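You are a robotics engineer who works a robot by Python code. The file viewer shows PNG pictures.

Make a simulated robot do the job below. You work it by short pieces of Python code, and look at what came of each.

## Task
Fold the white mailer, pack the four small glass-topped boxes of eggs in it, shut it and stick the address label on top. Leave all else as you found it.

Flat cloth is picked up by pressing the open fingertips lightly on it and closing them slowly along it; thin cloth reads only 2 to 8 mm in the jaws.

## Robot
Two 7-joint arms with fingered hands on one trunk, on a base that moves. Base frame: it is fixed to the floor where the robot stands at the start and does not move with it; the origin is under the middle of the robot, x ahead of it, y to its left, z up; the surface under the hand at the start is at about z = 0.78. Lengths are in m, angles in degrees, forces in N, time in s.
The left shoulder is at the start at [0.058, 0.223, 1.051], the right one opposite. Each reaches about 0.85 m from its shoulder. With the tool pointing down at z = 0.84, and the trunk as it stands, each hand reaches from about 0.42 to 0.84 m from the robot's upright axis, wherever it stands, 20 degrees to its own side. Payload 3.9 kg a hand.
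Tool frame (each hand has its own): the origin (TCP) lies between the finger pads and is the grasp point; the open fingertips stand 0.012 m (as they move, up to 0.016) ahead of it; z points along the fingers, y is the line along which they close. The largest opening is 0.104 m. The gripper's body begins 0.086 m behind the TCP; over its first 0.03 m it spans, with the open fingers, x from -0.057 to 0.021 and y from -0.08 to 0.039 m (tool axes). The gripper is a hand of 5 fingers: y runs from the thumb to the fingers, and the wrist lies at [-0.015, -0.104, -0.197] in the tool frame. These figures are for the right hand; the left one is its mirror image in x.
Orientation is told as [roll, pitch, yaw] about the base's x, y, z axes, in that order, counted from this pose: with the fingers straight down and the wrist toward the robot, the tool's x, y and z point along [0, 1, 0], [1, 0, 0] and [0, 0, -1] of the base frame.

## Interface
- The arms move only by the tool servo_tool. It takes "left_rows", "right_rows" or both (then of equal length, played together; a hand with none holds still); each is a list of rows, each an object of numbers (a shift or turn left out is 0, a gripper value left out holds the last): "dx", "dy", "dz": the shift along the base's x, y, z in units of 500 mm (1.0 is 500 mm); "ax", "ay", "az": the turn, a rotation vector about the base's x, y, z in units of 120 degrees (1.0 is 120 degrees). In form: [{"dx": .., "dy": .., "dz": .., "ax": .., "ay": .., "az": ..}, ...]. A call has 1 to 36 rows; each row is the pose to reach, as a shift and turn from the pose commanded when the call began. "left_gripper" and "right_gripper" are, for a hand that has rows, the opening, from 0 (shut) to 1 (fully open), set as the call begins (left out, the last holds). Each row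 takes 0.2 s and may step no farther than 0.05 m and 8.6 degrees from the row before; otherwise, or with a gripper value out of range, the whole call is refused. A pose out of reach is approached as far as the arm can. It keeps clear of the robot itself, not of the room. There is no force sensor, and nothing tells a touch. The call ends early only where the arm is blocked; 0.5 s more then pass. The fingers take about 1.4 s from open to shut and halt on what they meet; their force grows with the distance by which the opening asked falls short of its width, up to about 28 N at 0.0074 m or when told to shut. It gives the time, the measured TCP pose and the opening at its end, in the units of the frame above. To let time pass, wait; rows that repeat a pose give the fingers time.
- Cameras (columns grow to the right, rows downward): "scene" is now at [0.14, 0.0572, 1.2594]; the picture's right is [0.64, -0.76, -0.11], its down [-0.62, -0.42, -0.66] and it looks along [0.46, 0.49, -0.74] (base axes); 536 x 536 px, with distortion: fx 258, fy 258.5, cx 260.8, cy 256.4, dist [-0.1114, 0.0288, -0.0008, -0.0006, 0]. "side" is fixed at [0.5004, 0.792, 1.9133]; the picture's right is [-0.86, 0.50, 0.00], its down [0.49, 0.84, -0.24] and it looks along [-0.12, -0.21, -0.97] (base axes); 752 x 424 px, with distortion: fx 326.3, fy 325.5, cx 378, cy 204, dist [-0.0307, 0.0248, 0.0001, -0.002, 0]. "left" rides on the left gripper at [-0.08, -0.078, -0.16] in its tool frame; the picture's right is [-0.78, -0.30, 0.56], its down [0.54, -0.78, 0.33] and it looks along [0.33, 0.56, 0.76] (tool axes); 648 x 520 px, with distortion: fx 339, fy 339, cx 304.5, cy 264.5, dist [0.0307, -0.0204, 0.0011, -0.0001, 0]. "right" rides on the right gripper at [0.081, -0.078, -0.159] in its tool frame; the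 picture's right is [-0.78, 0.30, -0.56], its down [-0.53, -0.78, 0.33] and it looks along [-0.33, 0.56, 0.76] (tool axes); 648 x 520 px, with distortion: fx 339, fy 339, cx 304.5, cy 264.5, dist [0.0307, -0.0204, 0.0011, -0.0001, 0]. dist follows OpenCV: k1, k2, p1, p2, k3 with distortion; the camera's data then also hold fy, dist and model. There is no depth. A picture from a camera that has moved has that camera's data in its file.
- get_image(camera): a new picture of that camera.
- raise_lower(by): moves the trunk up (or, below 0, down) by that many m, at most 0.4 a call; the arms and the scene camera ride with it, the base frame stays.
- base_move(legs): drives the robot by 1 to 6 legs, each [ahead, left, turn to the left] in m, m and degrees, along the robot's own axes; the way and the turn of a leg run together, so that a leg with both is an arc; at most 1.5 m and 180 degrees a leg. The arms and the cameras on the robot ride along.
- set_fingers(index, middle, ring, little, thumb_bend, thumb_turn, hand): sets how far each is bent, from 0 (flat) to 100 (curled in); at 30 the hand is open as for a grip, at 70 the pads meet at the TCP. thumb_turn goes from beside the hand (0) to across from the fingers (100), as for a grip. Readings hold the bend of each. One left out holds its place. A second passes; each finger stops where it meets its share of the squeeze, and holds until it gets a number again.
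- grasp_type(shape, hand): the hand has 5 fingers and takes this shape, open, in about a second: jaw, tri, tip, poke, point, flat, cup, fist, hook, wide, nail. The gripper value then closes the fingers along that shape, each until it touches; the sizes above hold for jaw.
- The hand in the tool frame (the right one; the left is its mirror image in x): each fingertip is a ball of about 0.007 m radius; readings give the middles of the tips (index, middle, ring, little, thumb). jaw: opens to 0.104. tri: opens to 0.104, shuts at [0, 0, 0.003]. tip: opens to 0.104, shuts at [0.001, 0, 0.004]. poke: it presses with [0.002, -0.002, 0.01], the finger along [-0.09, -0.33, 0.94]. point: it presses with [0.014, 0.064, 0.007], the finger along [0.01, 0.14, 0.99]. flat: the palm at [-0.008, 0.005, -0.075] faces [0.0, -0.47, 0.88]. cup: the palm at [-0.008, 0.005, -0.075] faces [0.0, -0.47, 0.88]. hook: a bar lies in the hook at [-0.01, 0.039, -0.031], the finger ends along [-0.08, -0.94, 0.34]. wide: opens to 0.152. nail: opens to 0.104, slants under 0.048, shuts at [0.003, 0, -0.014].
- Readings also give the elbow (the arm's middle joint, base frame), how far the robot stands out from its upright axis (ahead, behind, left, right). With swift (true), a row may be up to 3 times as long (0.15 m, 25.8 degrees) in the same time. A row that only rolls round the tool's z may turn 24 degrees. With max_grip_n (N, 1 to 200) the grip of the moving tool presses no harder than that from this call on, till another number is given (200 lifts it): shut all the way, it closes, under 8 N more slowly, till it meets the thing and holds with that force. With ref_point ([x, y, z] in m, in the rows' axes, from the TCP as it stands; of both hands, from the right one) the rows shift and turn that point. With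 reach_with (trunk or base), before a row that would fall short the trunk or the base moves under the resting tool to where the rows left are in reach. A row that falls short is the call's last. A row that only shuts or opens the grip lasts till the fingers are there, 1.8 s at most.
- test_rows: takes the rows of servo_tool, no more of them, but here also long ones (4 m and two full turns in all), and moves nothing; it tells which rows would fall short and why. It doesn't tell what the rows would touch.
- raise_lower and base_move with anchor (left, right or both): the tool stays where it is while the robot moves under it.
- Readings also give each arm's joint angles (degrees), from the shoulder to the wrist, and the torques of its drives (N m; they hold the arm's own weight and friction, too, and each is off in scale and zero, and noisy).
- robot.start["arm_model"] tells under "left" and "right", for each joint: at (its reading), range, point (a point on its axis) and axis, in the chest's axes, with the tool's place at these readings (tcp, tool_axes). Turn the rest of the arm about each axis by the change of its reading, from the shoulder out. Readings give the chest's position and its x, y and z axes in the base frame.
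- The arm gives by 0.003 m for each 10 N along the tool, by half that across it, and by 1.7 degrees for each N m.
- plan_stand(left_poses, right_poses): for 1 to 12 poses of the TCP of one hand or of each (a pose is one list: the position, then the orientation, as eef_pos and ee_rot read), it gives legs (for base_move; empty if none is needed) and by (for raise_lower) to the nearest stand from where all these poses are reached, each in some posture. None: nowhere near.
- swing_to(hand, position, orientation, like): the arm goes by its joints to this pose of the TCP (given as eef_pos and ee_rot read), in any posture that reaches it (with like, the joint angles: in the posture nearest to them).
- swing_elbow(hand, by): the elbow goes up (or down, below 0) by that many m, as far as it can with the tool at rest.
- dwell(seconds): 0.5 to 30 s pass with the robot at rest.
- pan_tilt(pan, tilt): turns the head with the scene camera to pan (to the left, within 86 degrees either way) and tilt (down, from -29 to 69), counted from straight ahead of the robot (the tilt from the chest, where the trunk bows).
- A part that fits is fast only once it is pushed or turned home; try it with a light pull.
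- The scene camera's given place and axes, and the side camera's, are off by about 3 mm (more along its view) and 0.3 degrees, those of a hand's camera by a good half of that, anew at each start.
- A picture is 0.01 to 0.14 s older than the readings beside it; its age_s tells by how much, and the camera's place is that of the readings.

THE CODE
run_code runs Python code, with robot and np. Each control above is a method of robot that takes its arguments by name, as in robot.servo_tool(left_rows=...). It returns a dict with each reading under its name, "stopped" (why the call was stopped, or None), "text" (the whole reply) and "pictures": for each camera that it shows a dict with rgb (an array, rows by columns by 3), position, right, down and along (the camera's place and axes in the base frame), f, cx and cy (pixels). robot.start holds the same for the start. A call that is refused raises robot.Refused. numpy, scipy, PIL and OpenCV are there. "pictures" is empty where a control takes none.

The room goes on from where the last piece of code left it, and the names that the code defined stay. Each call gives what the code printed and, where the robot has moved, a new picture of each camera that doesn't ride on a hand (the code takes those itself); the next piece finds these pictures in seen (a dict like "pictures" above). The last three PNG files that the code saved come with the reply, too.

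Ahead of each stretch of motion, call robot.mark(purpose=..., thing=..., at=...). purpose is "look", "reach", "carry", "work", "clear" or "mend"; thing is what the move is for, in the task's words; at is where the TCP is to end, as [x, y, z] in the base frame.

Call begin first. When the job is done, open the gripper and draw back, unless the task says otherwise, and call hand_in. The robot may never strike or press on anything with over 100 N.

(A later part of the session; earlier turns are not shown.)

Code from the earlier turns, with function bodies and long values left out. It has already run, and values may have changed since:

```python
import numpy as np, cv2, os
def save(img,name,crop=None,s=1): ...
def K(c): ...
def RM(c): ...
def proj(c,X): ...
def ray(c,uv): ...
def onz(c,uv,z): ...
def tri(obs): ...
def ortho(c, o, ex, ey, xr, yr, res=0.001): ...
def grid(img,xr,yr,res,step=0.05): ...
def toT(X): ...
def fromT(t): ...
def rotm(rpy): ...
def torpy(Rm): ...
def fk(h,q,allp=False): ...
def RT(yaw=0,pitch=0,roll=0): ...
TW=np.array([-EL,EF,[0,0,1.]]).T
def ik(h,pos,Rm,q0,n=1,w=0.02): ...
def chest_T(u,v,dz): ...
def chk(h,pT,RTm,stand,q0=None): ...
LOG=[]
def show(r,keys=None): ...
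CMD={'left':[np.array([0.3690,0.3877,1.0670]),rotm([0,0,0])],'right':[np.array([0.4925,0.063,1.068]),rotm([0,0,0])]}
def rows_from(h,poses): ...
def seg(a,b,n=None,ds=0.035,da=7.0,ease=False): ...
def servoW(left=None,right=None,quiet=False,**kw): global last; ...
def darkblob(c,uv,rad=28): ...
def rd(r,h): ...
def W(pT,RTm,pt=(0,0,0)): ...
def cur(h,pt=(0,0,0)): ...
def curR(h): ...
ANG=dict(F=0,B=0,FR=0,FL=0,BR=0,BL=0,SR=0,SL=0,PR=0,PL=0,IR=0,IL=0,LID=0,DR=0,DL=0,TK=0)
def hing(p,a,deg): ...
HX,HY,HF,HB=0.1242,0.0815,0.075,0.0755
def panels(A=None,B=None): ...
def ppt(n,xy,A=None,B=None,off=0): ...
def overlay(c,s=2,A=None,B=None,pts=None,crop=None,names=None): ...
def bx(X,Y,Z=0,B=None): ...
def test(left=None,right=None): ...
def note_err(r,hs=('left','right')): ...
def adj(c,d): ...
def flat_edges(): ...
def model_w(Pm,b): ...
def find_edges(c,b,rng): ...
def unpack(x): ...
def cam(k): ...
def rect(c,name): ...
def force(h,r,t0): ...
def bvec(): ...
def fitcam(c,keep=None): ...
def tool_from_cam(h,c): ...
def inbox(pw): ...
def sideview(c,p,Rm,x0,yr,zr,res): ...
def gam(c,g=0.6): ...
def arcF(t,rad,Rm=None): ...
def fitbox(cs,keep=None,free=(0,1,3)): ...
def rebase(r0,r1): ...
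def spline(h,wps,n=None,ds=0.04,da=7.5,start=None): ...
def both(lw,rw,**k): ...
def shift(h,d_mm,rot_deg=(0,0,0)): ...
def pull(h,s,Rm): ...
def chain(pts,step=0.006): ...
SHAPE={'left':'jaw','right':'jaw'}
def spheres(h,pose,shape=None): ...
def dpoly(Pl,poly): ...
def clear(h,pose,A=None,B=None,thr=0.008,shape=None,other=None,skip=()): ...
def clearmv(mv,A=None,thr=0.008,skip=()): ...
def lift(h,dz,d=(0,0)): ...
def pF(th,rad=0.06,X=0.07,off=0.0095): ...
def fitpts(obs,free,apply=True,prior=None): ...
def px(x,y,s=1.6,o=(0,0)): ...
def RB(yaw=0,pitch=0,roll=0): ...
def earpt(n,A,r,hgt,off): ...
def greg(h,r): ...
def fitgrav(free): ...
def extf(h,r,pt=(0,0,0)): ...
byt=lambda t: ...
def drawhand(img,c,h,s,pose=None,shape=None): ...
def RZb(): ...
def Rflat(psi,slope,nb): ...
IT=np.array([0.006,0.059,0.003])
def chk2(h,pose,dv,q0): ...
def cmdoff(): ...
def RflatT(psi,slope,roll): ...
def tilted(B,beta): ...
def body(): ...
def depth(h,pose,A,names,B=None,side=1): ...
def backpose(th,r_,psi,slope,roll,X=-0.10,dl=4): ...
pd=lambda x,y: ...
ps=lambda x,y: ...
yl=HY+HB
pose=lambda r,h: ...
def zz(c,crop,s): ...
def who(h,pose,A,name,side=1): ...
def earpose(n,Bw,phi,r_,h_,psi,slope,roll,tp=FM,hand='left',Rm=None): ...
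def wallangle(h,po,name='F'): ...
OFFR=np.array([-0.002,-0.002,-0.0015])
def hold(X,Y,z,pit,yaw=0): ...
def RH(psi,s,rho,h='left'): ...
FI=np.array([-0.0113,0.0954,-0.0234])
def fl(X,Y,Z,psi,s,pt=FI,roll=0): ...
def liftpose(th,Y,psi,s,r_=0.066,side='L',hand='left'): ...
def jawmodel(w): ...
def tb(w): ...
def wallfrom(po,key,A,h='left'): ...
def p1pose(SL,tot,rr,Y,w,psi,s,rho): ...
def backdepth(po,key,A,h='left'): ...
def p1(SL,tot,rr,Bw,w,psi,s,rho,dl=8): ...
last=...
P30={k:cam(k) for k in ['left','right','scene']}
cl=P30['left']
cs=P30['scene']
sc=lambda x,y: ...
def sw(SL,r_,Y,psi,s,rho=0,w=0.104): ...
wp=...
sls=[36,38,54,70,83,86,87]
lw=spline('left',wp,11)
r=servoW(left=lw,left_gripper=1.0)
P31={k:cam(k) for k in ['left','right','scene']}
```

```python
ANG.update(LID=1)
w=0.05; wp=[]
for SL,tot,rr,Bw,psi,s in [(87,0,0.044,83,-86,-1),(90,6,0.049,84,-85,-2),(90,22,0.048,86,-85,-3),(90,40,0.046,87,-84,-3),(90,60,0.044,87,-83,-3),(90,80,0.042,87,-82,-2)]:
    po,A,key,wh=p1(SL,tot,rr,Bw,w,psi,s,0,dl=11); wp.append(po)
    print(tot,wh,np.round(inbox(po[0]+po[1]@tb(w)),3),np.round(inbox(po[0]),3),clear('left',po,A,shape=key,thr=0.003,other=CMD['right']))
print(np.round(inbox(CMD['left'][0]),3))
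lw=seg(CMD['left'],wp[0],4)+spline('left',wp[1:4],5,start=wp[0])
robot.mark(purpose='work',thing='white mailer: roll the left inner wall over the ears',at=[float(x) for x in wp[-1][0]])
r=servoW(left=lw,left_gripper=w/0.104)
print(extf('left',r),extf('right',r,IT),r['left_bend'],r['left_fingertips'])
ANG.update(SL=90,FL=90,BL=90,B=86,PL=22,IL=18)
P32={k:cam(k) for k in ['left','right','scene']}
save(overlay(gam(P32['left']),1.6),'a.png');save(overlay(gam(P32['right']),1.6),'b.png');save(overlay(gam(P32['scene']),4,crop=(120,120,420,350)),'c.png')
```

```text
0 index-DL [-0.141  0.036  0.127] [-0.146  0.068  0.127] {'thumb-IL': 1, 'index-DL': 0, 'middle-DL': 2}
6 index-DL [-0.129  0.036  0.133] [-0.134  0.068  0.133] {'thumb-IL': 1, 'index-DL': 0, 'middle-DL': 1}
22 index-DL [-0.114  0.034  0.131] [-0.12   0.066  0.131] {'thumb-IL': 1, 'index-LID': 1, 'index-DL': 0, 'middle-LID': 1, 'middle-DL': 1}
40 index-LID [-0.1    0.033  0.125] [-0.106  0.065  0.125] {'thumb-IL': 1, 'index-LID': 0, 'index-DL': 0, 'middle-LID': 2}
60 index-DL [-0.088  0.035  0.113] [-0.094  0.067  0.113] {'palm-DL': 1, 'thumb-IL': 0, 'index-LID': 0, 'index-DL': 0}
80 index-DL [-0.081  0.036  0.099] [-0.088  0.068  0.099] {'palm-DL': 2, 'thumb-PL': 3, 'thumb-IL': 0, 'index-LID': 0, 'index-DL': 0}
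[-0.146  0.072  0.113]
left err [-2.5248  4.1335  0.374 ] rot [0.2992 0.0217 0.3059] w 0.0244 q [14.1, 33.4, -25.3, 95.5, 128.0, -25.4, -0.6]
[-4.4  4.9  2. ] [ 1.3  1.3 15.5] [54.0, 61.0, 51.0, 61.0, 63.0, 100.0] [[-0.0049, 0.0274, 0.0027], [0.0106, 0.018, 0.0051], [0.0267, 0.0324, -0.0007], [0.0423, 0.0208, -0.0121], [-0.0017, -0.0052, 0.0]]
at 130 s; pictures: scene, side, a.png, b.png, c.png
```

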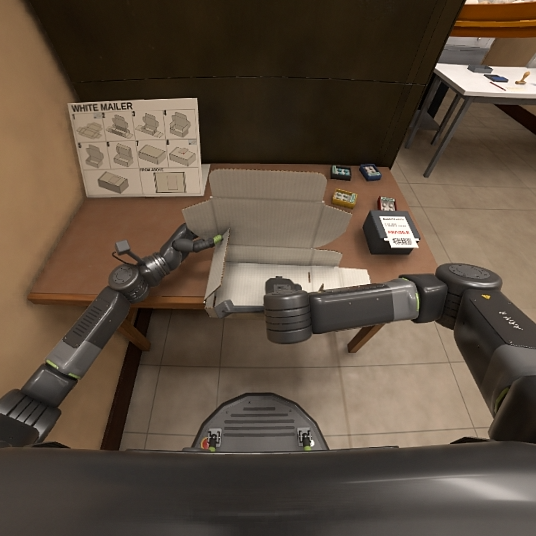

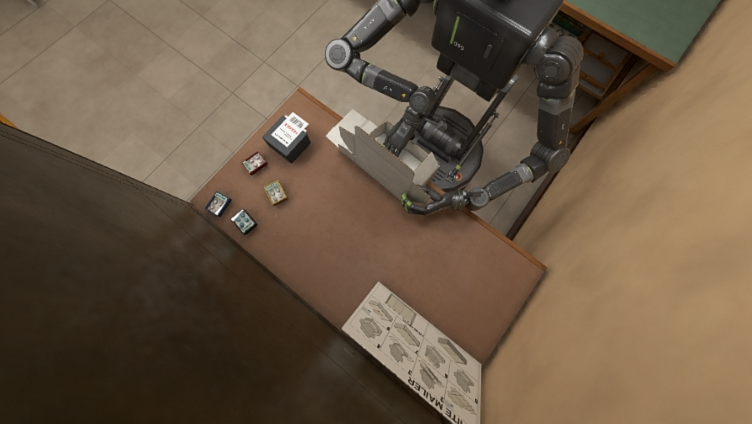

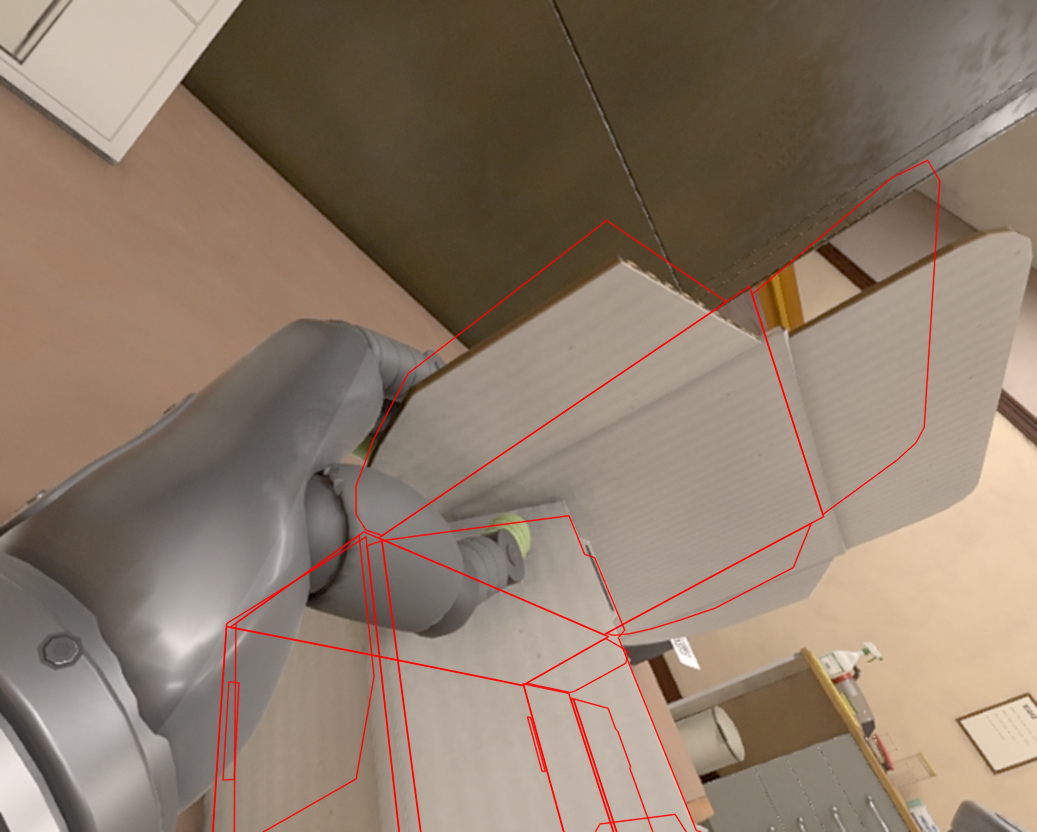

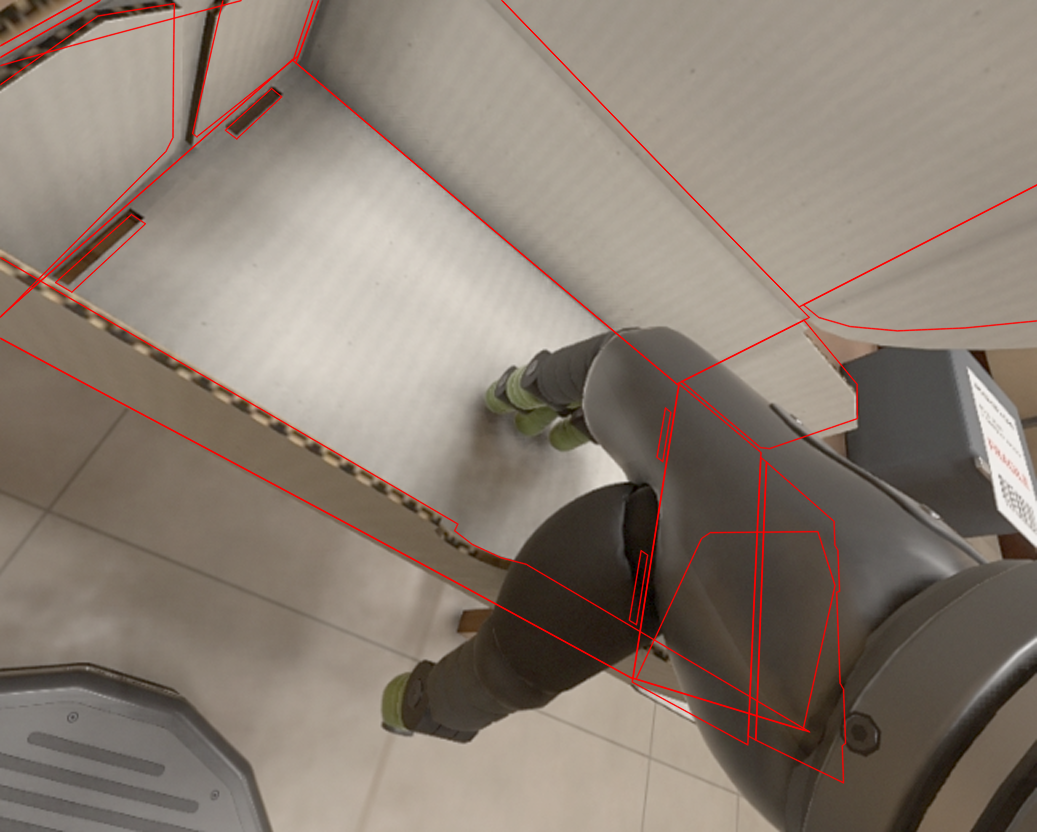

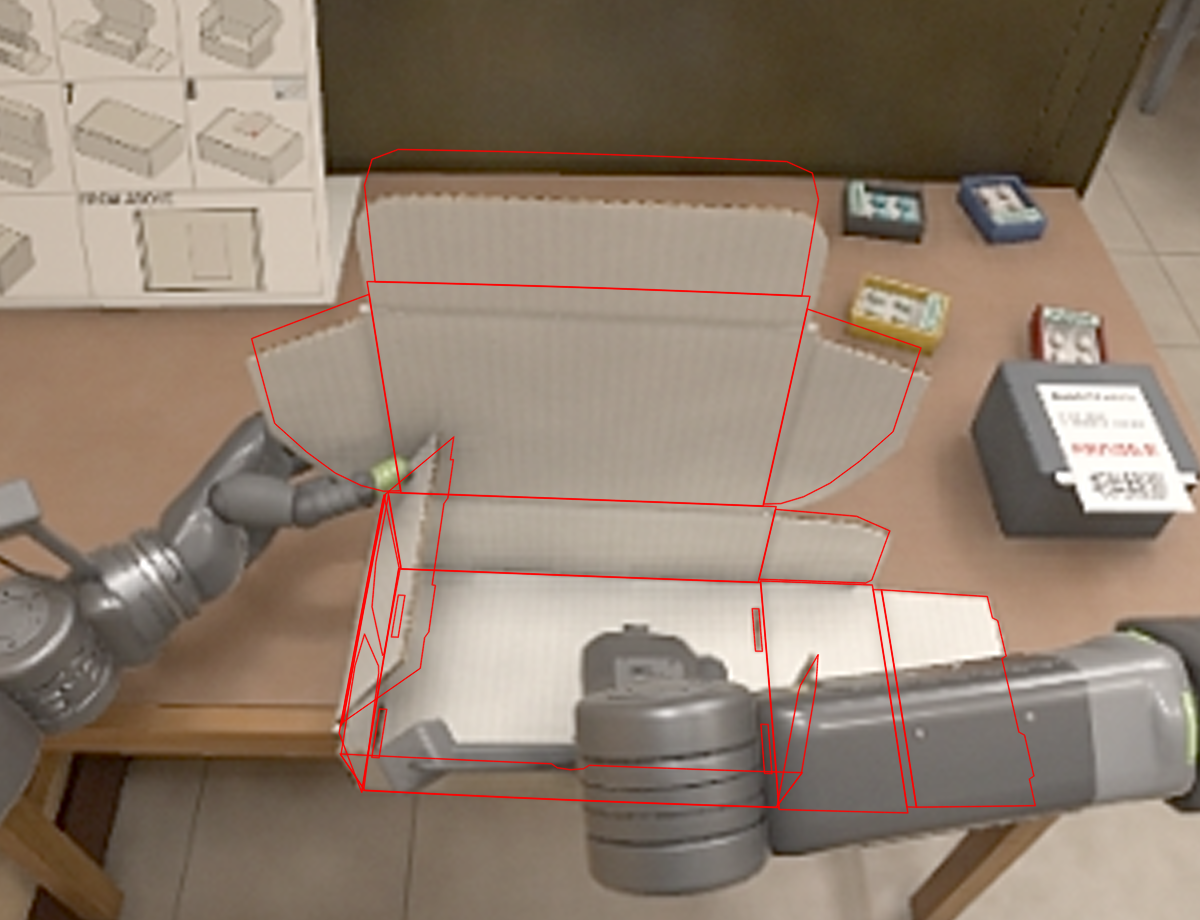

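```python
print(last['text'][:900])
po=pose(last,'left')
for i,n in enumerate(['index','middle','ring','little','thumb']): print(n,np.round(inbox(po[0]+po[1]@np.array(last['left_fingertips'][i])),4))
P33={k:cam(k) for k in ['left','right','scene','side']}
cl=P33['left']; cs=P33['scene']
fitpts([(cl,px(622,260),'DL',(-0.18,yl+0.13)),(cl,px(782,328),'LID',(-0.1142,yl+0.16)),(cl,px(846,550),'LID',(0.1142,yl+0.16)),(cl,px(566,502),'IL',(-0.2815,0.0765)),(cs,sc(435,433),'IL',(-0.2815,0.0765)),(cs,sc(403,660),'IL',(-0.2815,-0.0765)),(P33['right'],px(856,428),'BR',(0.1995,HY+0.007,0)),(P33['right'],px(805,325),'B',(0.1225,yl,0))],['B','LID','DL','PL','IL','SL'],prior=[60,60,60,5,5,2])
save(overlay(gam(P33['left']),1.6),'a.png');save(gam(P33['left']),'b.png',crop=(180,230,440,430),s=4);save(gam(P33['side']),'c.png',crop=(330,120,470,240),s=7)
```

```text
t: 129.0
left_eef_pos: [0.2638, 0.5851, 0.9063]
left_ee_rot: [-93.0, -0.3, 25.9]
left_grip_width: 0.0244
left_shape: jaw
left_bend: [54.0, 61.0, 51.0, 61.0, 63.0, 100.0]
left_fingertips: [[-0.0049, 0.0274, 0.0027], [0.0106, 0.018, 0.0051], [0.0267, 0.0324, -0.0007], [0.0423, 0.0208, -0.0121], [-0.0017, -0.0052, 0.0]]
left_joint angles: [14.1, 33.4, -25.3, 95.5, 128.0, -25.4, -0.6]
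left_joint torques: [6.4, 3.51, 1.74, 7.04, 0.15, -1.56, -0.22]
left_elbow: [-0.2205, 0.7139, 0.8894]
right_eef_pos: [0.1811, 0.4144, 0.7961]
right_ee_rot: [-0.2, 1.7, 19.2]
right_grip_width: 0.0947
right_shape: jaw
right_bend: [30.0, 30.0, 30.0, 30.0, 35.0, 97.0]
right_fingertips: [[0.006, 0.0587, 0.0031], [-0.0112, 0.059, 0.0041], [-0.0284, 0.0606, 0.0004], [-0.0435, 0.057, -0.019], [0.0004, -0.0601, 0.0013]]
right_joint angles: [60.0, 25.0, -92.7, 123.6, 21.2, -98.9, 97.8]
right_joint torques: [8.97, 0.34, 1
index [-0.1094  0.0968  0.1301]
middle [-0.1052  0.0879  0.1147]
ring [-0.1117  0.1017  0.0984]
little [-0.1209  0.0891  0.0821]
thumb [-0.1083  0.0641  0.1266]
{'B': 87.6833, 'LID': 6.6638, 'DL': 8.5466, 'PL': 20.8675, 'IL': 17.3727, 'SL': 87.65} res [  3.2  -1.9   4.2  -1.2   0.   -2.6   0.4  -0.1   0.7  -0.4  -0.4   0.7 -56.   11.5   0.8  -4.7]
at 133 s; pictures: a.png, b.png, c.png
```

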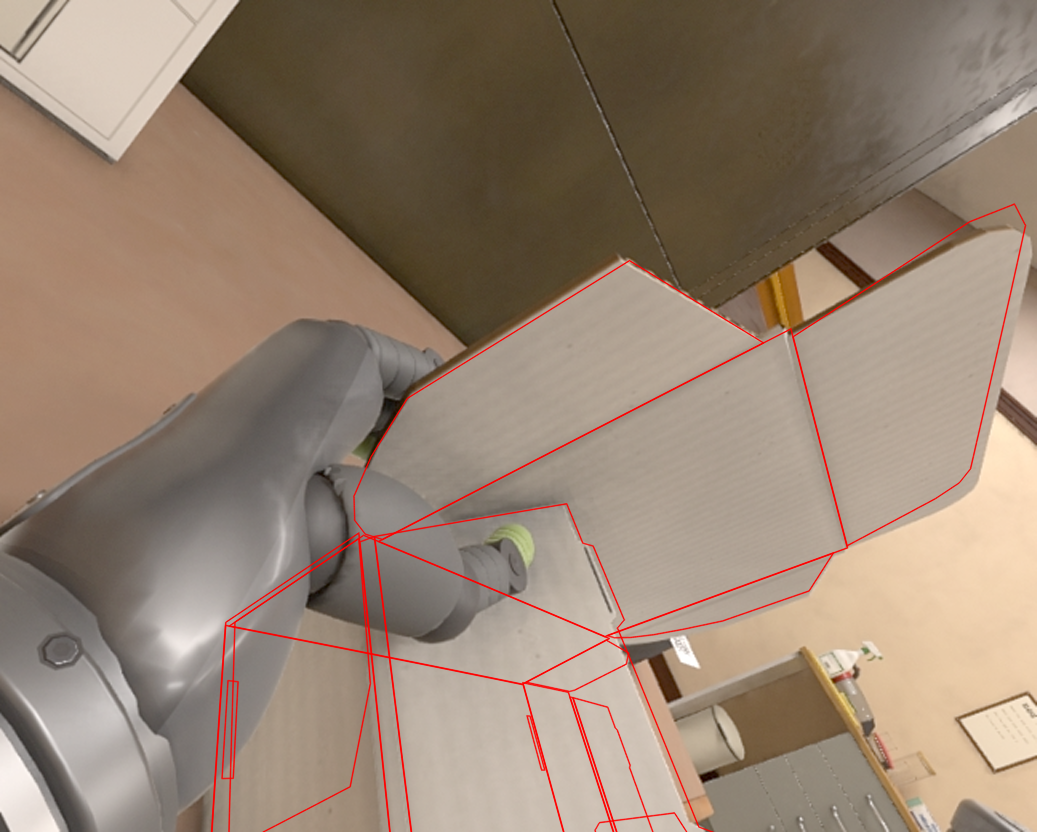

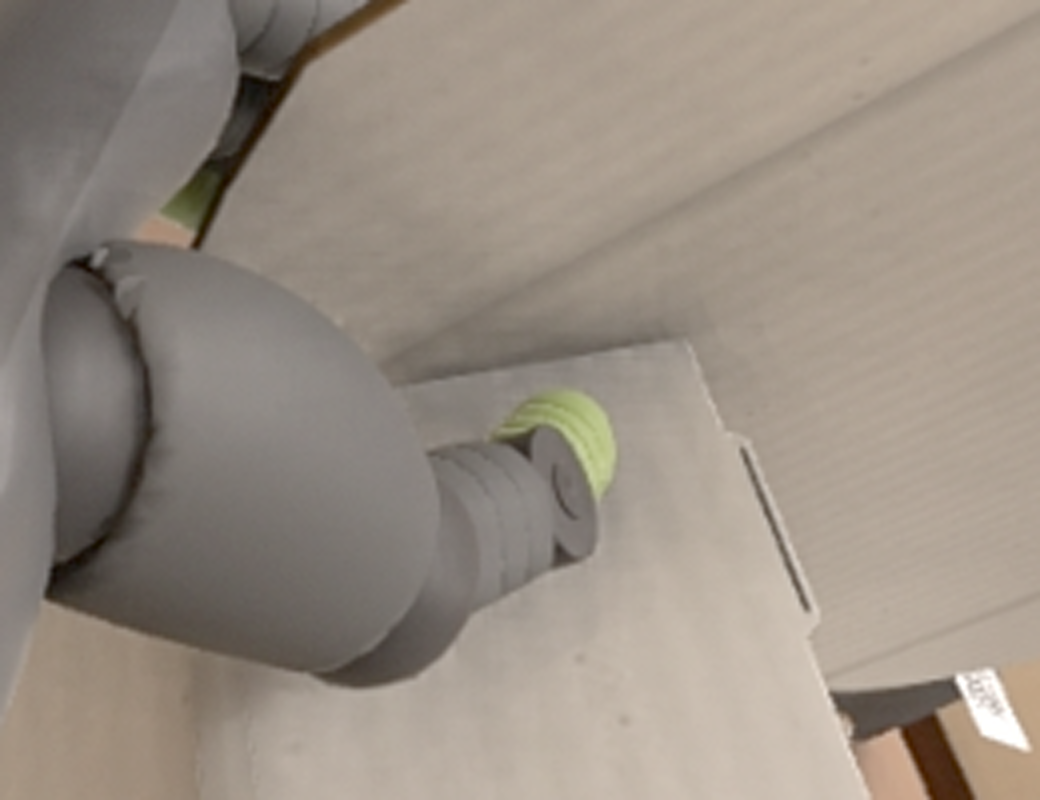

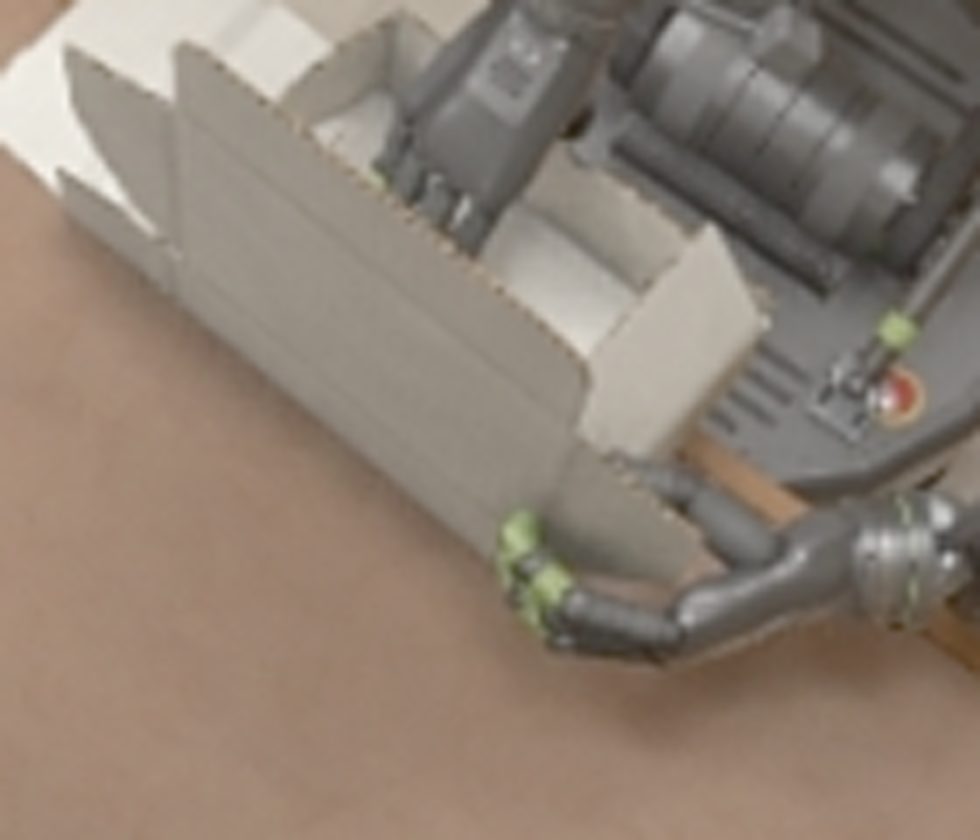

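```python
ANG.update(LID=3)
w=0.055; wp=[]
for SL,tot,rr,Bw,psi,s in [(90,48,0.046,86,-84,-3),(90,64,0.045,86,-83,-3),(90,84,0.044,86,-82,-2)]:
    po,A,key,wh=p1(SL,tot,rr,Bw,w,psi,s,0,dl=9); wp.append(po)
    print(tot,wh,np.round(inbox(po[0]+po[1]@tb(w)),3),np.round(inbox(po[0]),3),clear('left',po,A,shape=key,thr=0.003,other=CMD['right']))
lw=spline('left',wp,6)
r=servoW(left=lw,left_gripper=w/0.104)
print(extf('left',r),extf('right',r,IT),r['left_bend'])
def tips(h,r=None):
    r=r or last; po=pose(r,h); return {n:np.round(inbox(po[0]+po[1]@np.array(r[h+'_fingertips'][i])),4).tolist() for i,n in enumerate(['index','middle','ring','little','thumb'])}
print(tips('left'))
ANG.update(SL=90,B=86,PL=44,IL=36)
def look3(crop=(120,120,420,350)):
    Pn={k:cam(k) for k in ['left','right','scene']}
    save(overlay(gam(Pn['left']),1.6),'a.png');save(overlay(gam(Pn['right']),1.6),'b.png');save(overlay(gam(Pn['scene']),4,crop=crop),'c.png'); return Pn
P34=look3()
```

```text
48 index-DL [-0.094  0.032  0.121] [-0.1    0.066  0.121] {'palm-DL': 2, 'thumb-IL': 1, 'index-LID': 2, 'index-DL': 0}
64 index-DL [-0.085  0.034  0.111] [-0.092  0.069  0.111] {'palm-DL': -1, 'thumb-IL': 0, 'index-LID': 3, 'index-DL': 0}
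84 index-DL [-0.077  0.036  0.096] [-0.085  0.07   0.096] {'palm-DL': 1, 'thumb-PL': 0, 'thumb-IL': -1, 'index-LID': 3, 'index-DL': 0}
left err [-1.1922 -0.007  -0.7088] rot [-0.0684 -0.3087 -0.0939] w 0.0545 q [13.1, 28.7, -26.5, 92.8, 125.5, -23.6, -3.8]
[-0.3 -0.4  2.4] [ 0.7  0.8 15.4] [51.0, 50.0, 49.0, 49.0, 49.0, 99.0]
{'index': [-0.0863, 0.1023, 0.1014], 'middle': [-0.0859, 0.1041, 0.0843], 'ring': [-0.0899, 0.1055, 0.0686], 'little': [-0.1015, 0.1054, 0.0525], 'thumb': [-0.0775, 0.0332, 0.0967]}
at 138 s; pictures: scene, side, a.png, b.png, c.png
```

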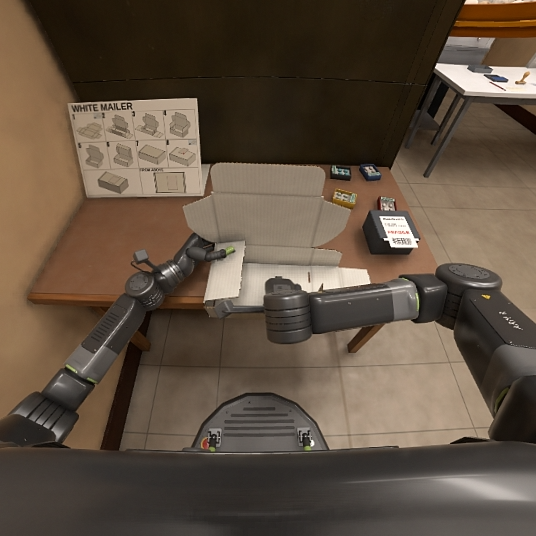

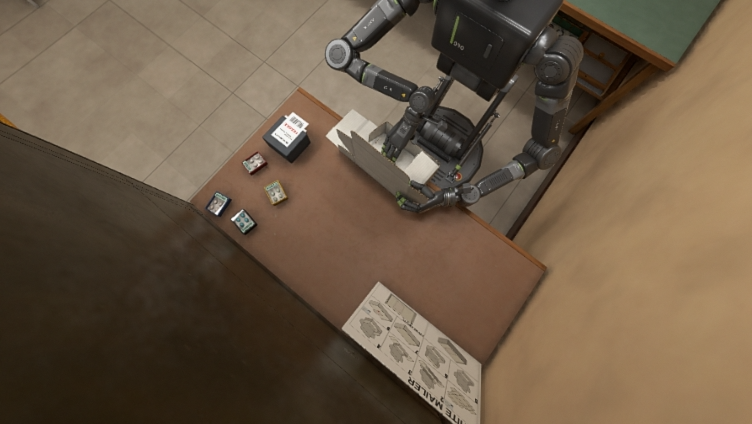

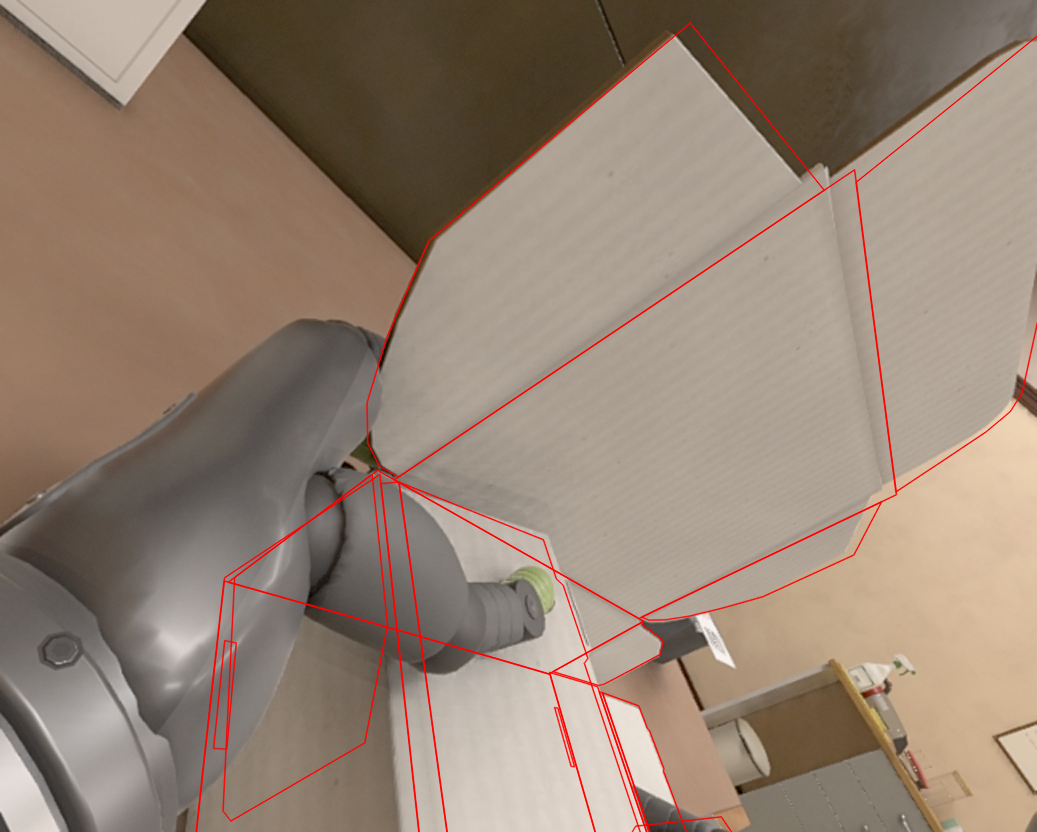

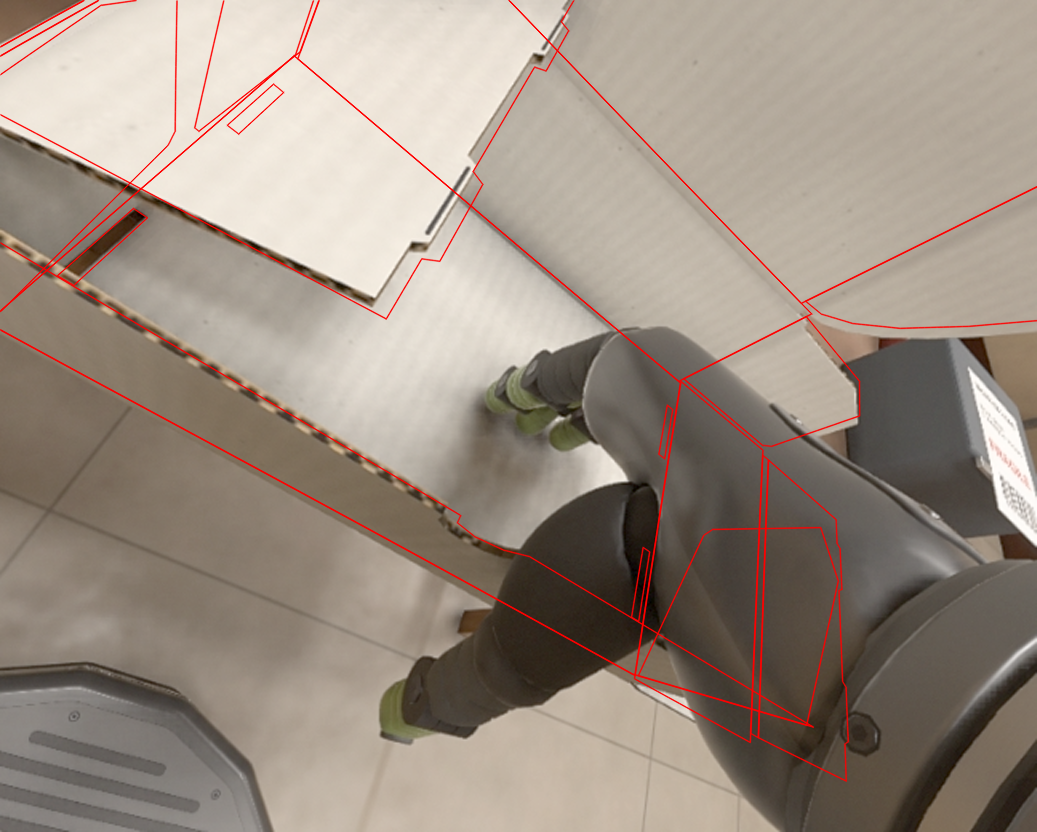

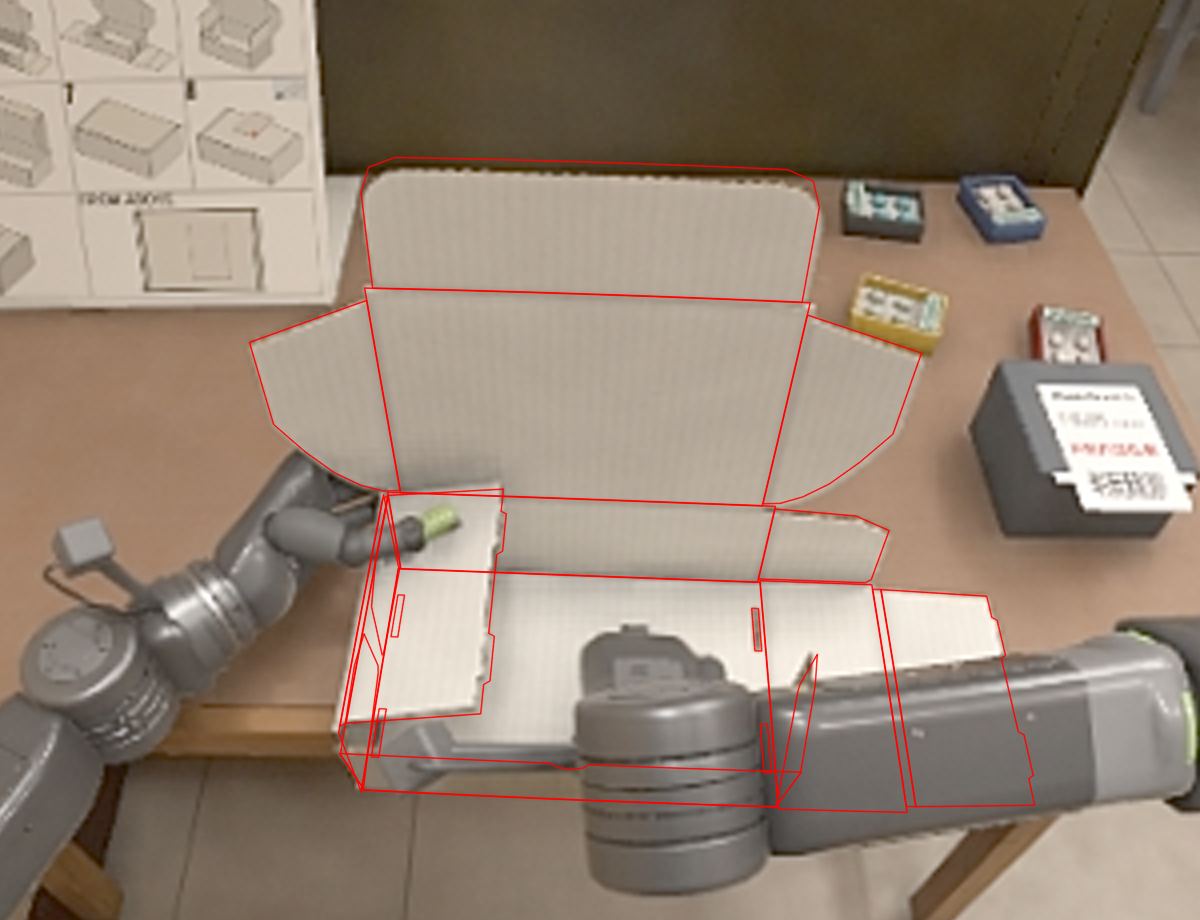

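```python
cl,cr,cs=P34['left'],P34['right'],P34['scene']
fitpts([(cr,px(374,298),'IL',(-0.2815,-0.0765,-0.0022)),(cr,px(470,157),'IL',(-0.2848,-0.029,-0.0022)),(cs,sc(500,484),'IL',(-0.2815,0.0765)),(cs,sc(335,722),'SL',(-0.2017,-0.0828,-0.0022)),(cl,px(549,534),'IL',(-0.2815,0.0765,-0.0022)),(cl,px(826,167),'LID',(-0.1142,yl+0.16)),(cl,px(882,490),'LID',(0.1142,yl+0.16)),(cr,px(806,322),'B',(0.1225,yl,0))],['SL','PL','IL','B','LID'],prior=[10,5,5,30,30])
ANG['F']=82
wR=0.056; kR=jawmodel(wR); SHAPE['left']=jawmodel(0.055)
def cg(X,Y,z,pit,w=wR,yaw=90): return W(bx(X,Y,z)-OFFR,RB(yaw,pit,0),tb(w))
T0=cg(-0.066,-0.022,0.122,30); T1=cg(-0.068,-0.022,0.090,30)
up1=hold(0.02,-0.014,0.05,-2); up2=W(bx(0.005,-0.058,0.112),RB(22,6,0)); up3=W(bx(-0.05,-0.04,0.142),RB(58,20,0))
rw=spline('right',[up1,up2,up3,T0],da=8)
q=last['right_joint angles']
for p in rw:
    q,ep,er,el=chk2('right',p,0,q)
    print(np.round(inbox(p[0]),3),np.round(q),ep,el,clear('right',p,thr=0.01,other=CMD['left']))
for p in [T0,T1]: print(clear('right',p,thr=0.01,shape=kR,other=CMD['left']))
for p in [cg(-0.0695,-0.02,0.075,10),cg(-0.069,-0.018,0.055,0),cg(-0.11,-0.018,0.022,0,0.01)]:
    q,ep,er,el=chk2('right',p,0,q); print(np.round(q),ep,el,clear('right',p,thr=0.01,shape=kR,skip=('IL','PL','SL','FL','BL')))
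```

```text
{'SL': 87.3482, 'PL': 44.345, 'IL': 37.4113, 'B': 93.2408, 'LID': -10.0798} res [-0.9 -2.1  3.3  2.1 -1.   0.5 -1.8  2.5 -2.8 -1.2  3.  -4.3  1.2 -3.8  3.4  3.4]
[ 0.028 -0.071  0.048] [  80.   23. -106.  127.   35.  -94.  112.] 0.0 [-0.01  0.29  1.09] {}
[ 0.026 -0.07   0.073] [  83.   24. -105.  130.   36.  -93.  109.] 0.0 [-0.01  0.3   1.1 ] {}
[ 0.019 -0.065  0.093] [  84.   26. -103.  132.   34.  -90.  101.] 0.0 [0.   0.29 1.11] {}
[ 0.009 -0.06   0.108] [ 82.  28. -99. 133.  31. -88.  92.] 0.0 [0.01 0.29 1.1 ] {}
[-0.001 -0.056  0.117] [ 77.  30. -93. 134.  28. -84.  82.] 0.0 [0.02 0.28 1.08] {}
[-0.011 -0.053  0.126] [ 71.  32. -87. 134.  27. -79.  72.] 0.0 [0.03 0.26 1.06] {}
[-0.022 -0.049  0.133] [ 66.  34. -81. 133.  27. -73.  62.] 0.0 [0.04 0.25 1.04] {}
[-0.033 -0.046  0.138] [ 61.  34. -76. 131.  29. -67.  51.] 0.0 [0.04 0.24 1.02] {}
[-0.044 -0.042  0.141] [ 57.  34. -71. 129.  33. -60.  40.] 0.0 [0.04 0.23 1.  ] {}
[-0.055 -0.038  0.142] [ 54.  34. -66. 126.  40. -54.  27.] 0.0 [0.04 0.22 0.99] {}
[-0.065 -0.034  0.143] [ 52.  33. -63. 121.  50. -48.  13.] 0.0 [0.04 0.22 0.98] {}
[-0.075 -0.03   0.143] [ 51.  32. -61. 116.  63. -45.  -2.] 0.0 [0.03 0.22 0.98] {}
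[-0.084 -0.025  0.143] [ 50.  29. -59. 110.  76. -45. -19.] 0.0 [0.02 0.22 0.97] {}
[-0.094 -0.02   0.143] [ 49.  25. -55. 104.  87. -50. -35.] 0.0 [-0.    0.22  0.96] {'thumb-IL': 8}
{}
{'thumb-IL': -7}
[ 61.  20. -71.  97.  77. -55. -21.] 0.0 [-0.03  0.27  1.  ] {}
[ 66.  16. -78.  92.  75. -59. -17.] 0.0 [-0.05  0.28  1.02] {}
[ 62.  12. -78.  87.  72. -58. -19.] 0.0 [-0.08  0.28  1.  ] {}
at 138 s; pictures: none, as the robot has not moved
```

```python
robot.mark(purpose='reach',thing='white mailer: left inner wall',at=[float(x) for x in T1[0]])
r=servoW(right=rw[:3],quiet=True)
SHAPE['right']=kR
r=servoW(right=rw[3:]+seg(T0,T1,3),right_gripper=wR/0.104)
print(extf('left',r),extf('right',r,tb(wR)),r['right_bend']); print(tips('right')); print(tips('left'))
ANG.update(B=89,LID=-2,PL=48,IL=41,SL=88)
P35=look3()
```

```text
right err [-0.4426 -1.6984 -1.2151] rot [-0.2718 -0.2895 -0.3448] w 0.055 q [103.4, 21.5, -131.3, 102.6, 59.7, 17.5, 27.7]
[-0.   0.5 -0.2] [0.1 1.5 1.7] [48.0, 49.0, 49.0, 49.0, 50.0, 100.0]
{'index': [-0.1294, -0.0274, 0.1241], 'middle': [-0.1282, -0.0094, 0.1237], 'ring': [-0.1264, 0.0061, 0.127], 'little': [-0.1218, 0.0208, 0.1387], 'thumb': [-0.0667, -0.0216, 0.0905]}
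{'index': [-0.0856, 0.1067, 0.1004], 'middle': [-0.0846, 0.1072, 0.0841], 'ring': [-0.0874, 0.1074, 0.0674], 'little': [-0.0992, 0.1087, 0.052], 'thumb': [-0.0762, 0.0394, 0.0929]}
at 143 s; pictures: scene, side, a.png, b.png, c.png
```

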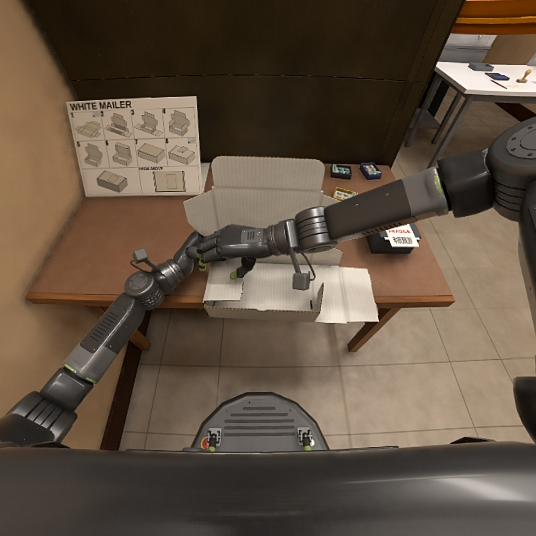

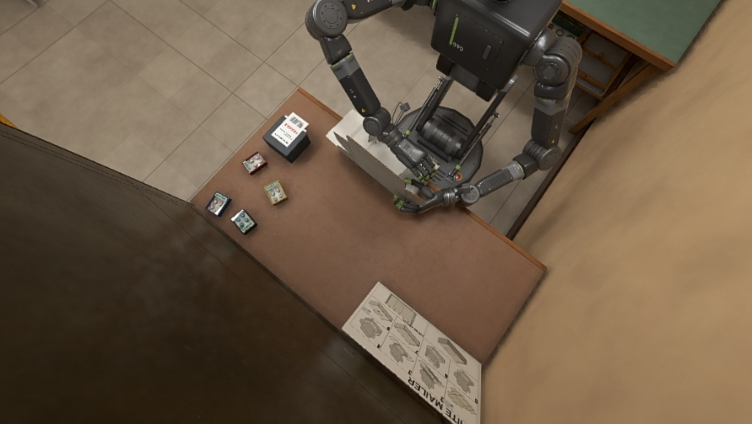

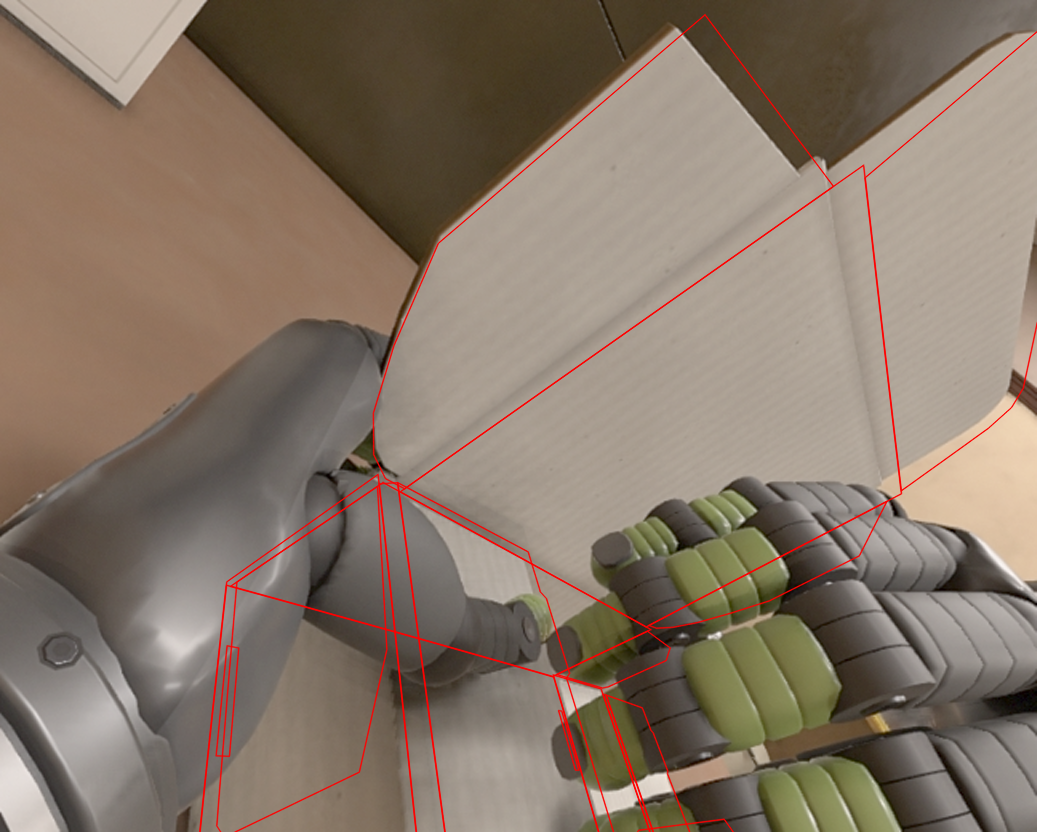

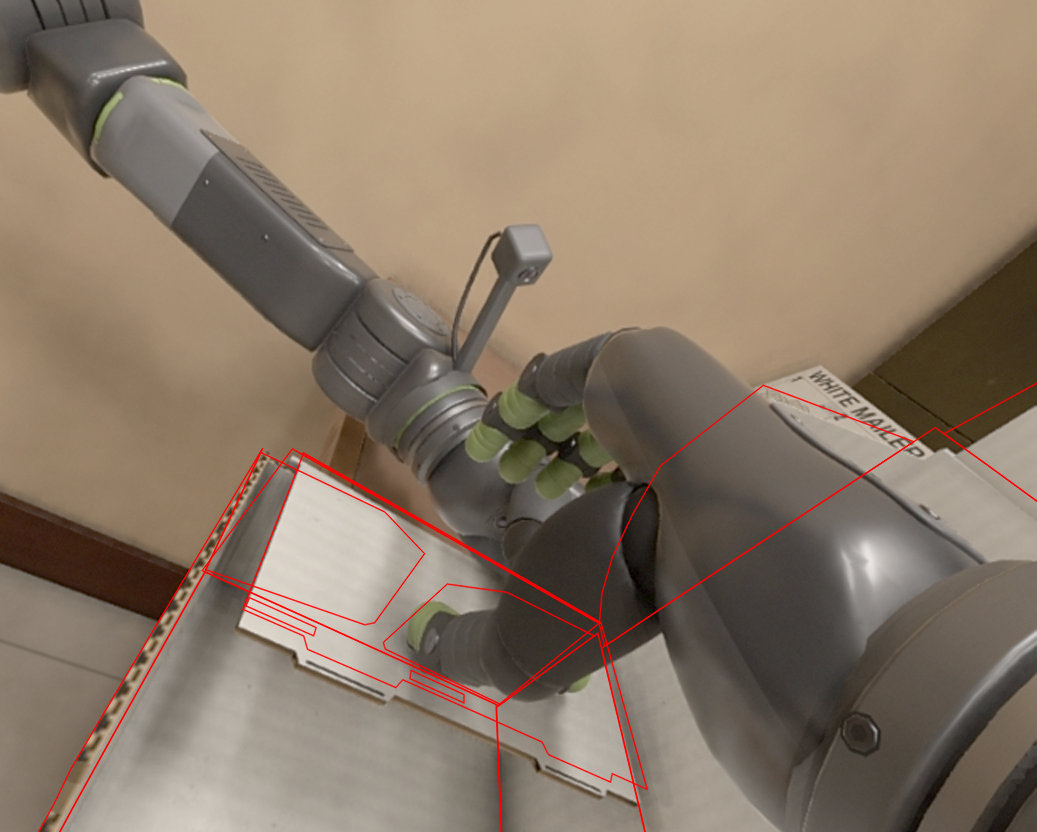

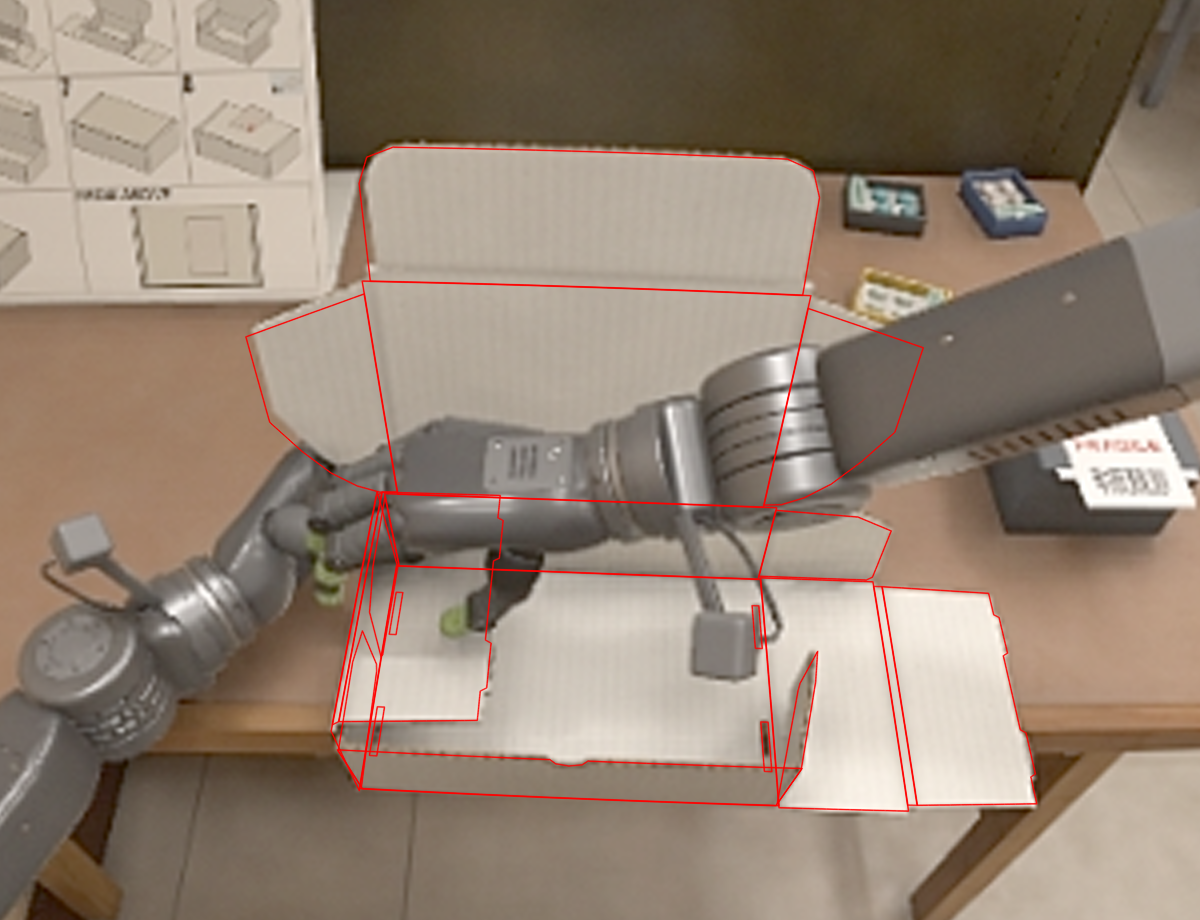

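```python
ex=RZb()@np.array([1,0,0]); ey=RZb()@np.array([0,1,0])
lo=(CMD['left'][0]+TW@(-0.125*ex+np.array([0,0,0.008])),CMD['left'][1])
lw=seg(CMD['left'],lo,4)
wp=[cg(-0.0705,-0.022,0.087,18),cg(-0.072,-0.021,0.079,8),cg(-0.072,-0.02,0.066,2),cg(-0.0705,-0.02,0.054,0)]
rw=[CMD['right']]*2+spline('right',wp,7)
lw+= [lw[-1]]*(len(rw)-len(lw))
for a,b in zip(lw,rw): print({k:v for k,v in clear('right',b,thr=0.008,other=a).items() if 'IL' not in k},np.round(inbox(b[0]+b[1]@np.array([0,0.0355,0.004])+TW@OFFR),3))
robot.mark(purpose='work',thing='white mailer: roll the left inner wall down',at=[float(x) for x in rw[-1][0]])
r=servoW(left=lw,right=rw)
print(extf('left',r),extf('right',r),r['right_bend']); print(tips('right'))
ANG.update(B=86,LID=0,PL=68,IL=60,SL=87)
P36=look3()
```

```text
{} [-0.13  -0.022  0.124]
{} [-0.13  -0.022  0.124]
{} [-0.134 -0.022  0.119]
{} [-0.137 -0.022  0.113]
{} [-0.139 -0.022  0.106]
{} [-0.141 -0.021  0.098]
{} [-0.142 -0.021  0.088]
{'index-SL': 5, 'index-PL': 5, 'middle-SL': 5, 'middle-PL': 5, 'ring-SL': 6, 'ring-PL': 6} [-0.143 -0.02   0.075]
{'index-FL': 7, 'index-SL': 2, 'index-PL': 2, 'middle-SL': 4, 'ring-SL': 5, 'little-SL': 4, 'little-PL': 4} [-0.141 -0.02   0.053]
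left err [ 0.0072 -0.6762 -1.2088] rot [ 0.0104 -0.0995 -0.0941] w 0.0541 q [10.1, 36.8, -13.6, 87.0, 134.3, -39.0, -6.2]
right err [-4.5348 -1.9405  0.7   ] rot [ 0.0887 -0.3035 -0.2939] w 0.0572 q [117.2, -6.8, -146.6, 93.7, 35.7, 11.4, 76.1]
[ 0.4  0.5 -0.5] [-1.7  1.2  2.3] [48.0, 49.0, 49.0, 49.0, 48.0, 100.0]
{'index': [-0.1444, -0.0258, 0.054], 'middle': [-0.1433, -0.0078, 0.0543], 'ring': [-0.1434, 0.0077, 0.0581], 'little': [-0.1453, 0.0223, 0.0706], 'thumb': [-0.0721, -0.0207, 0.0564]}
at 146 s; pictures: scene, side, a.png, b.png, c.png
```

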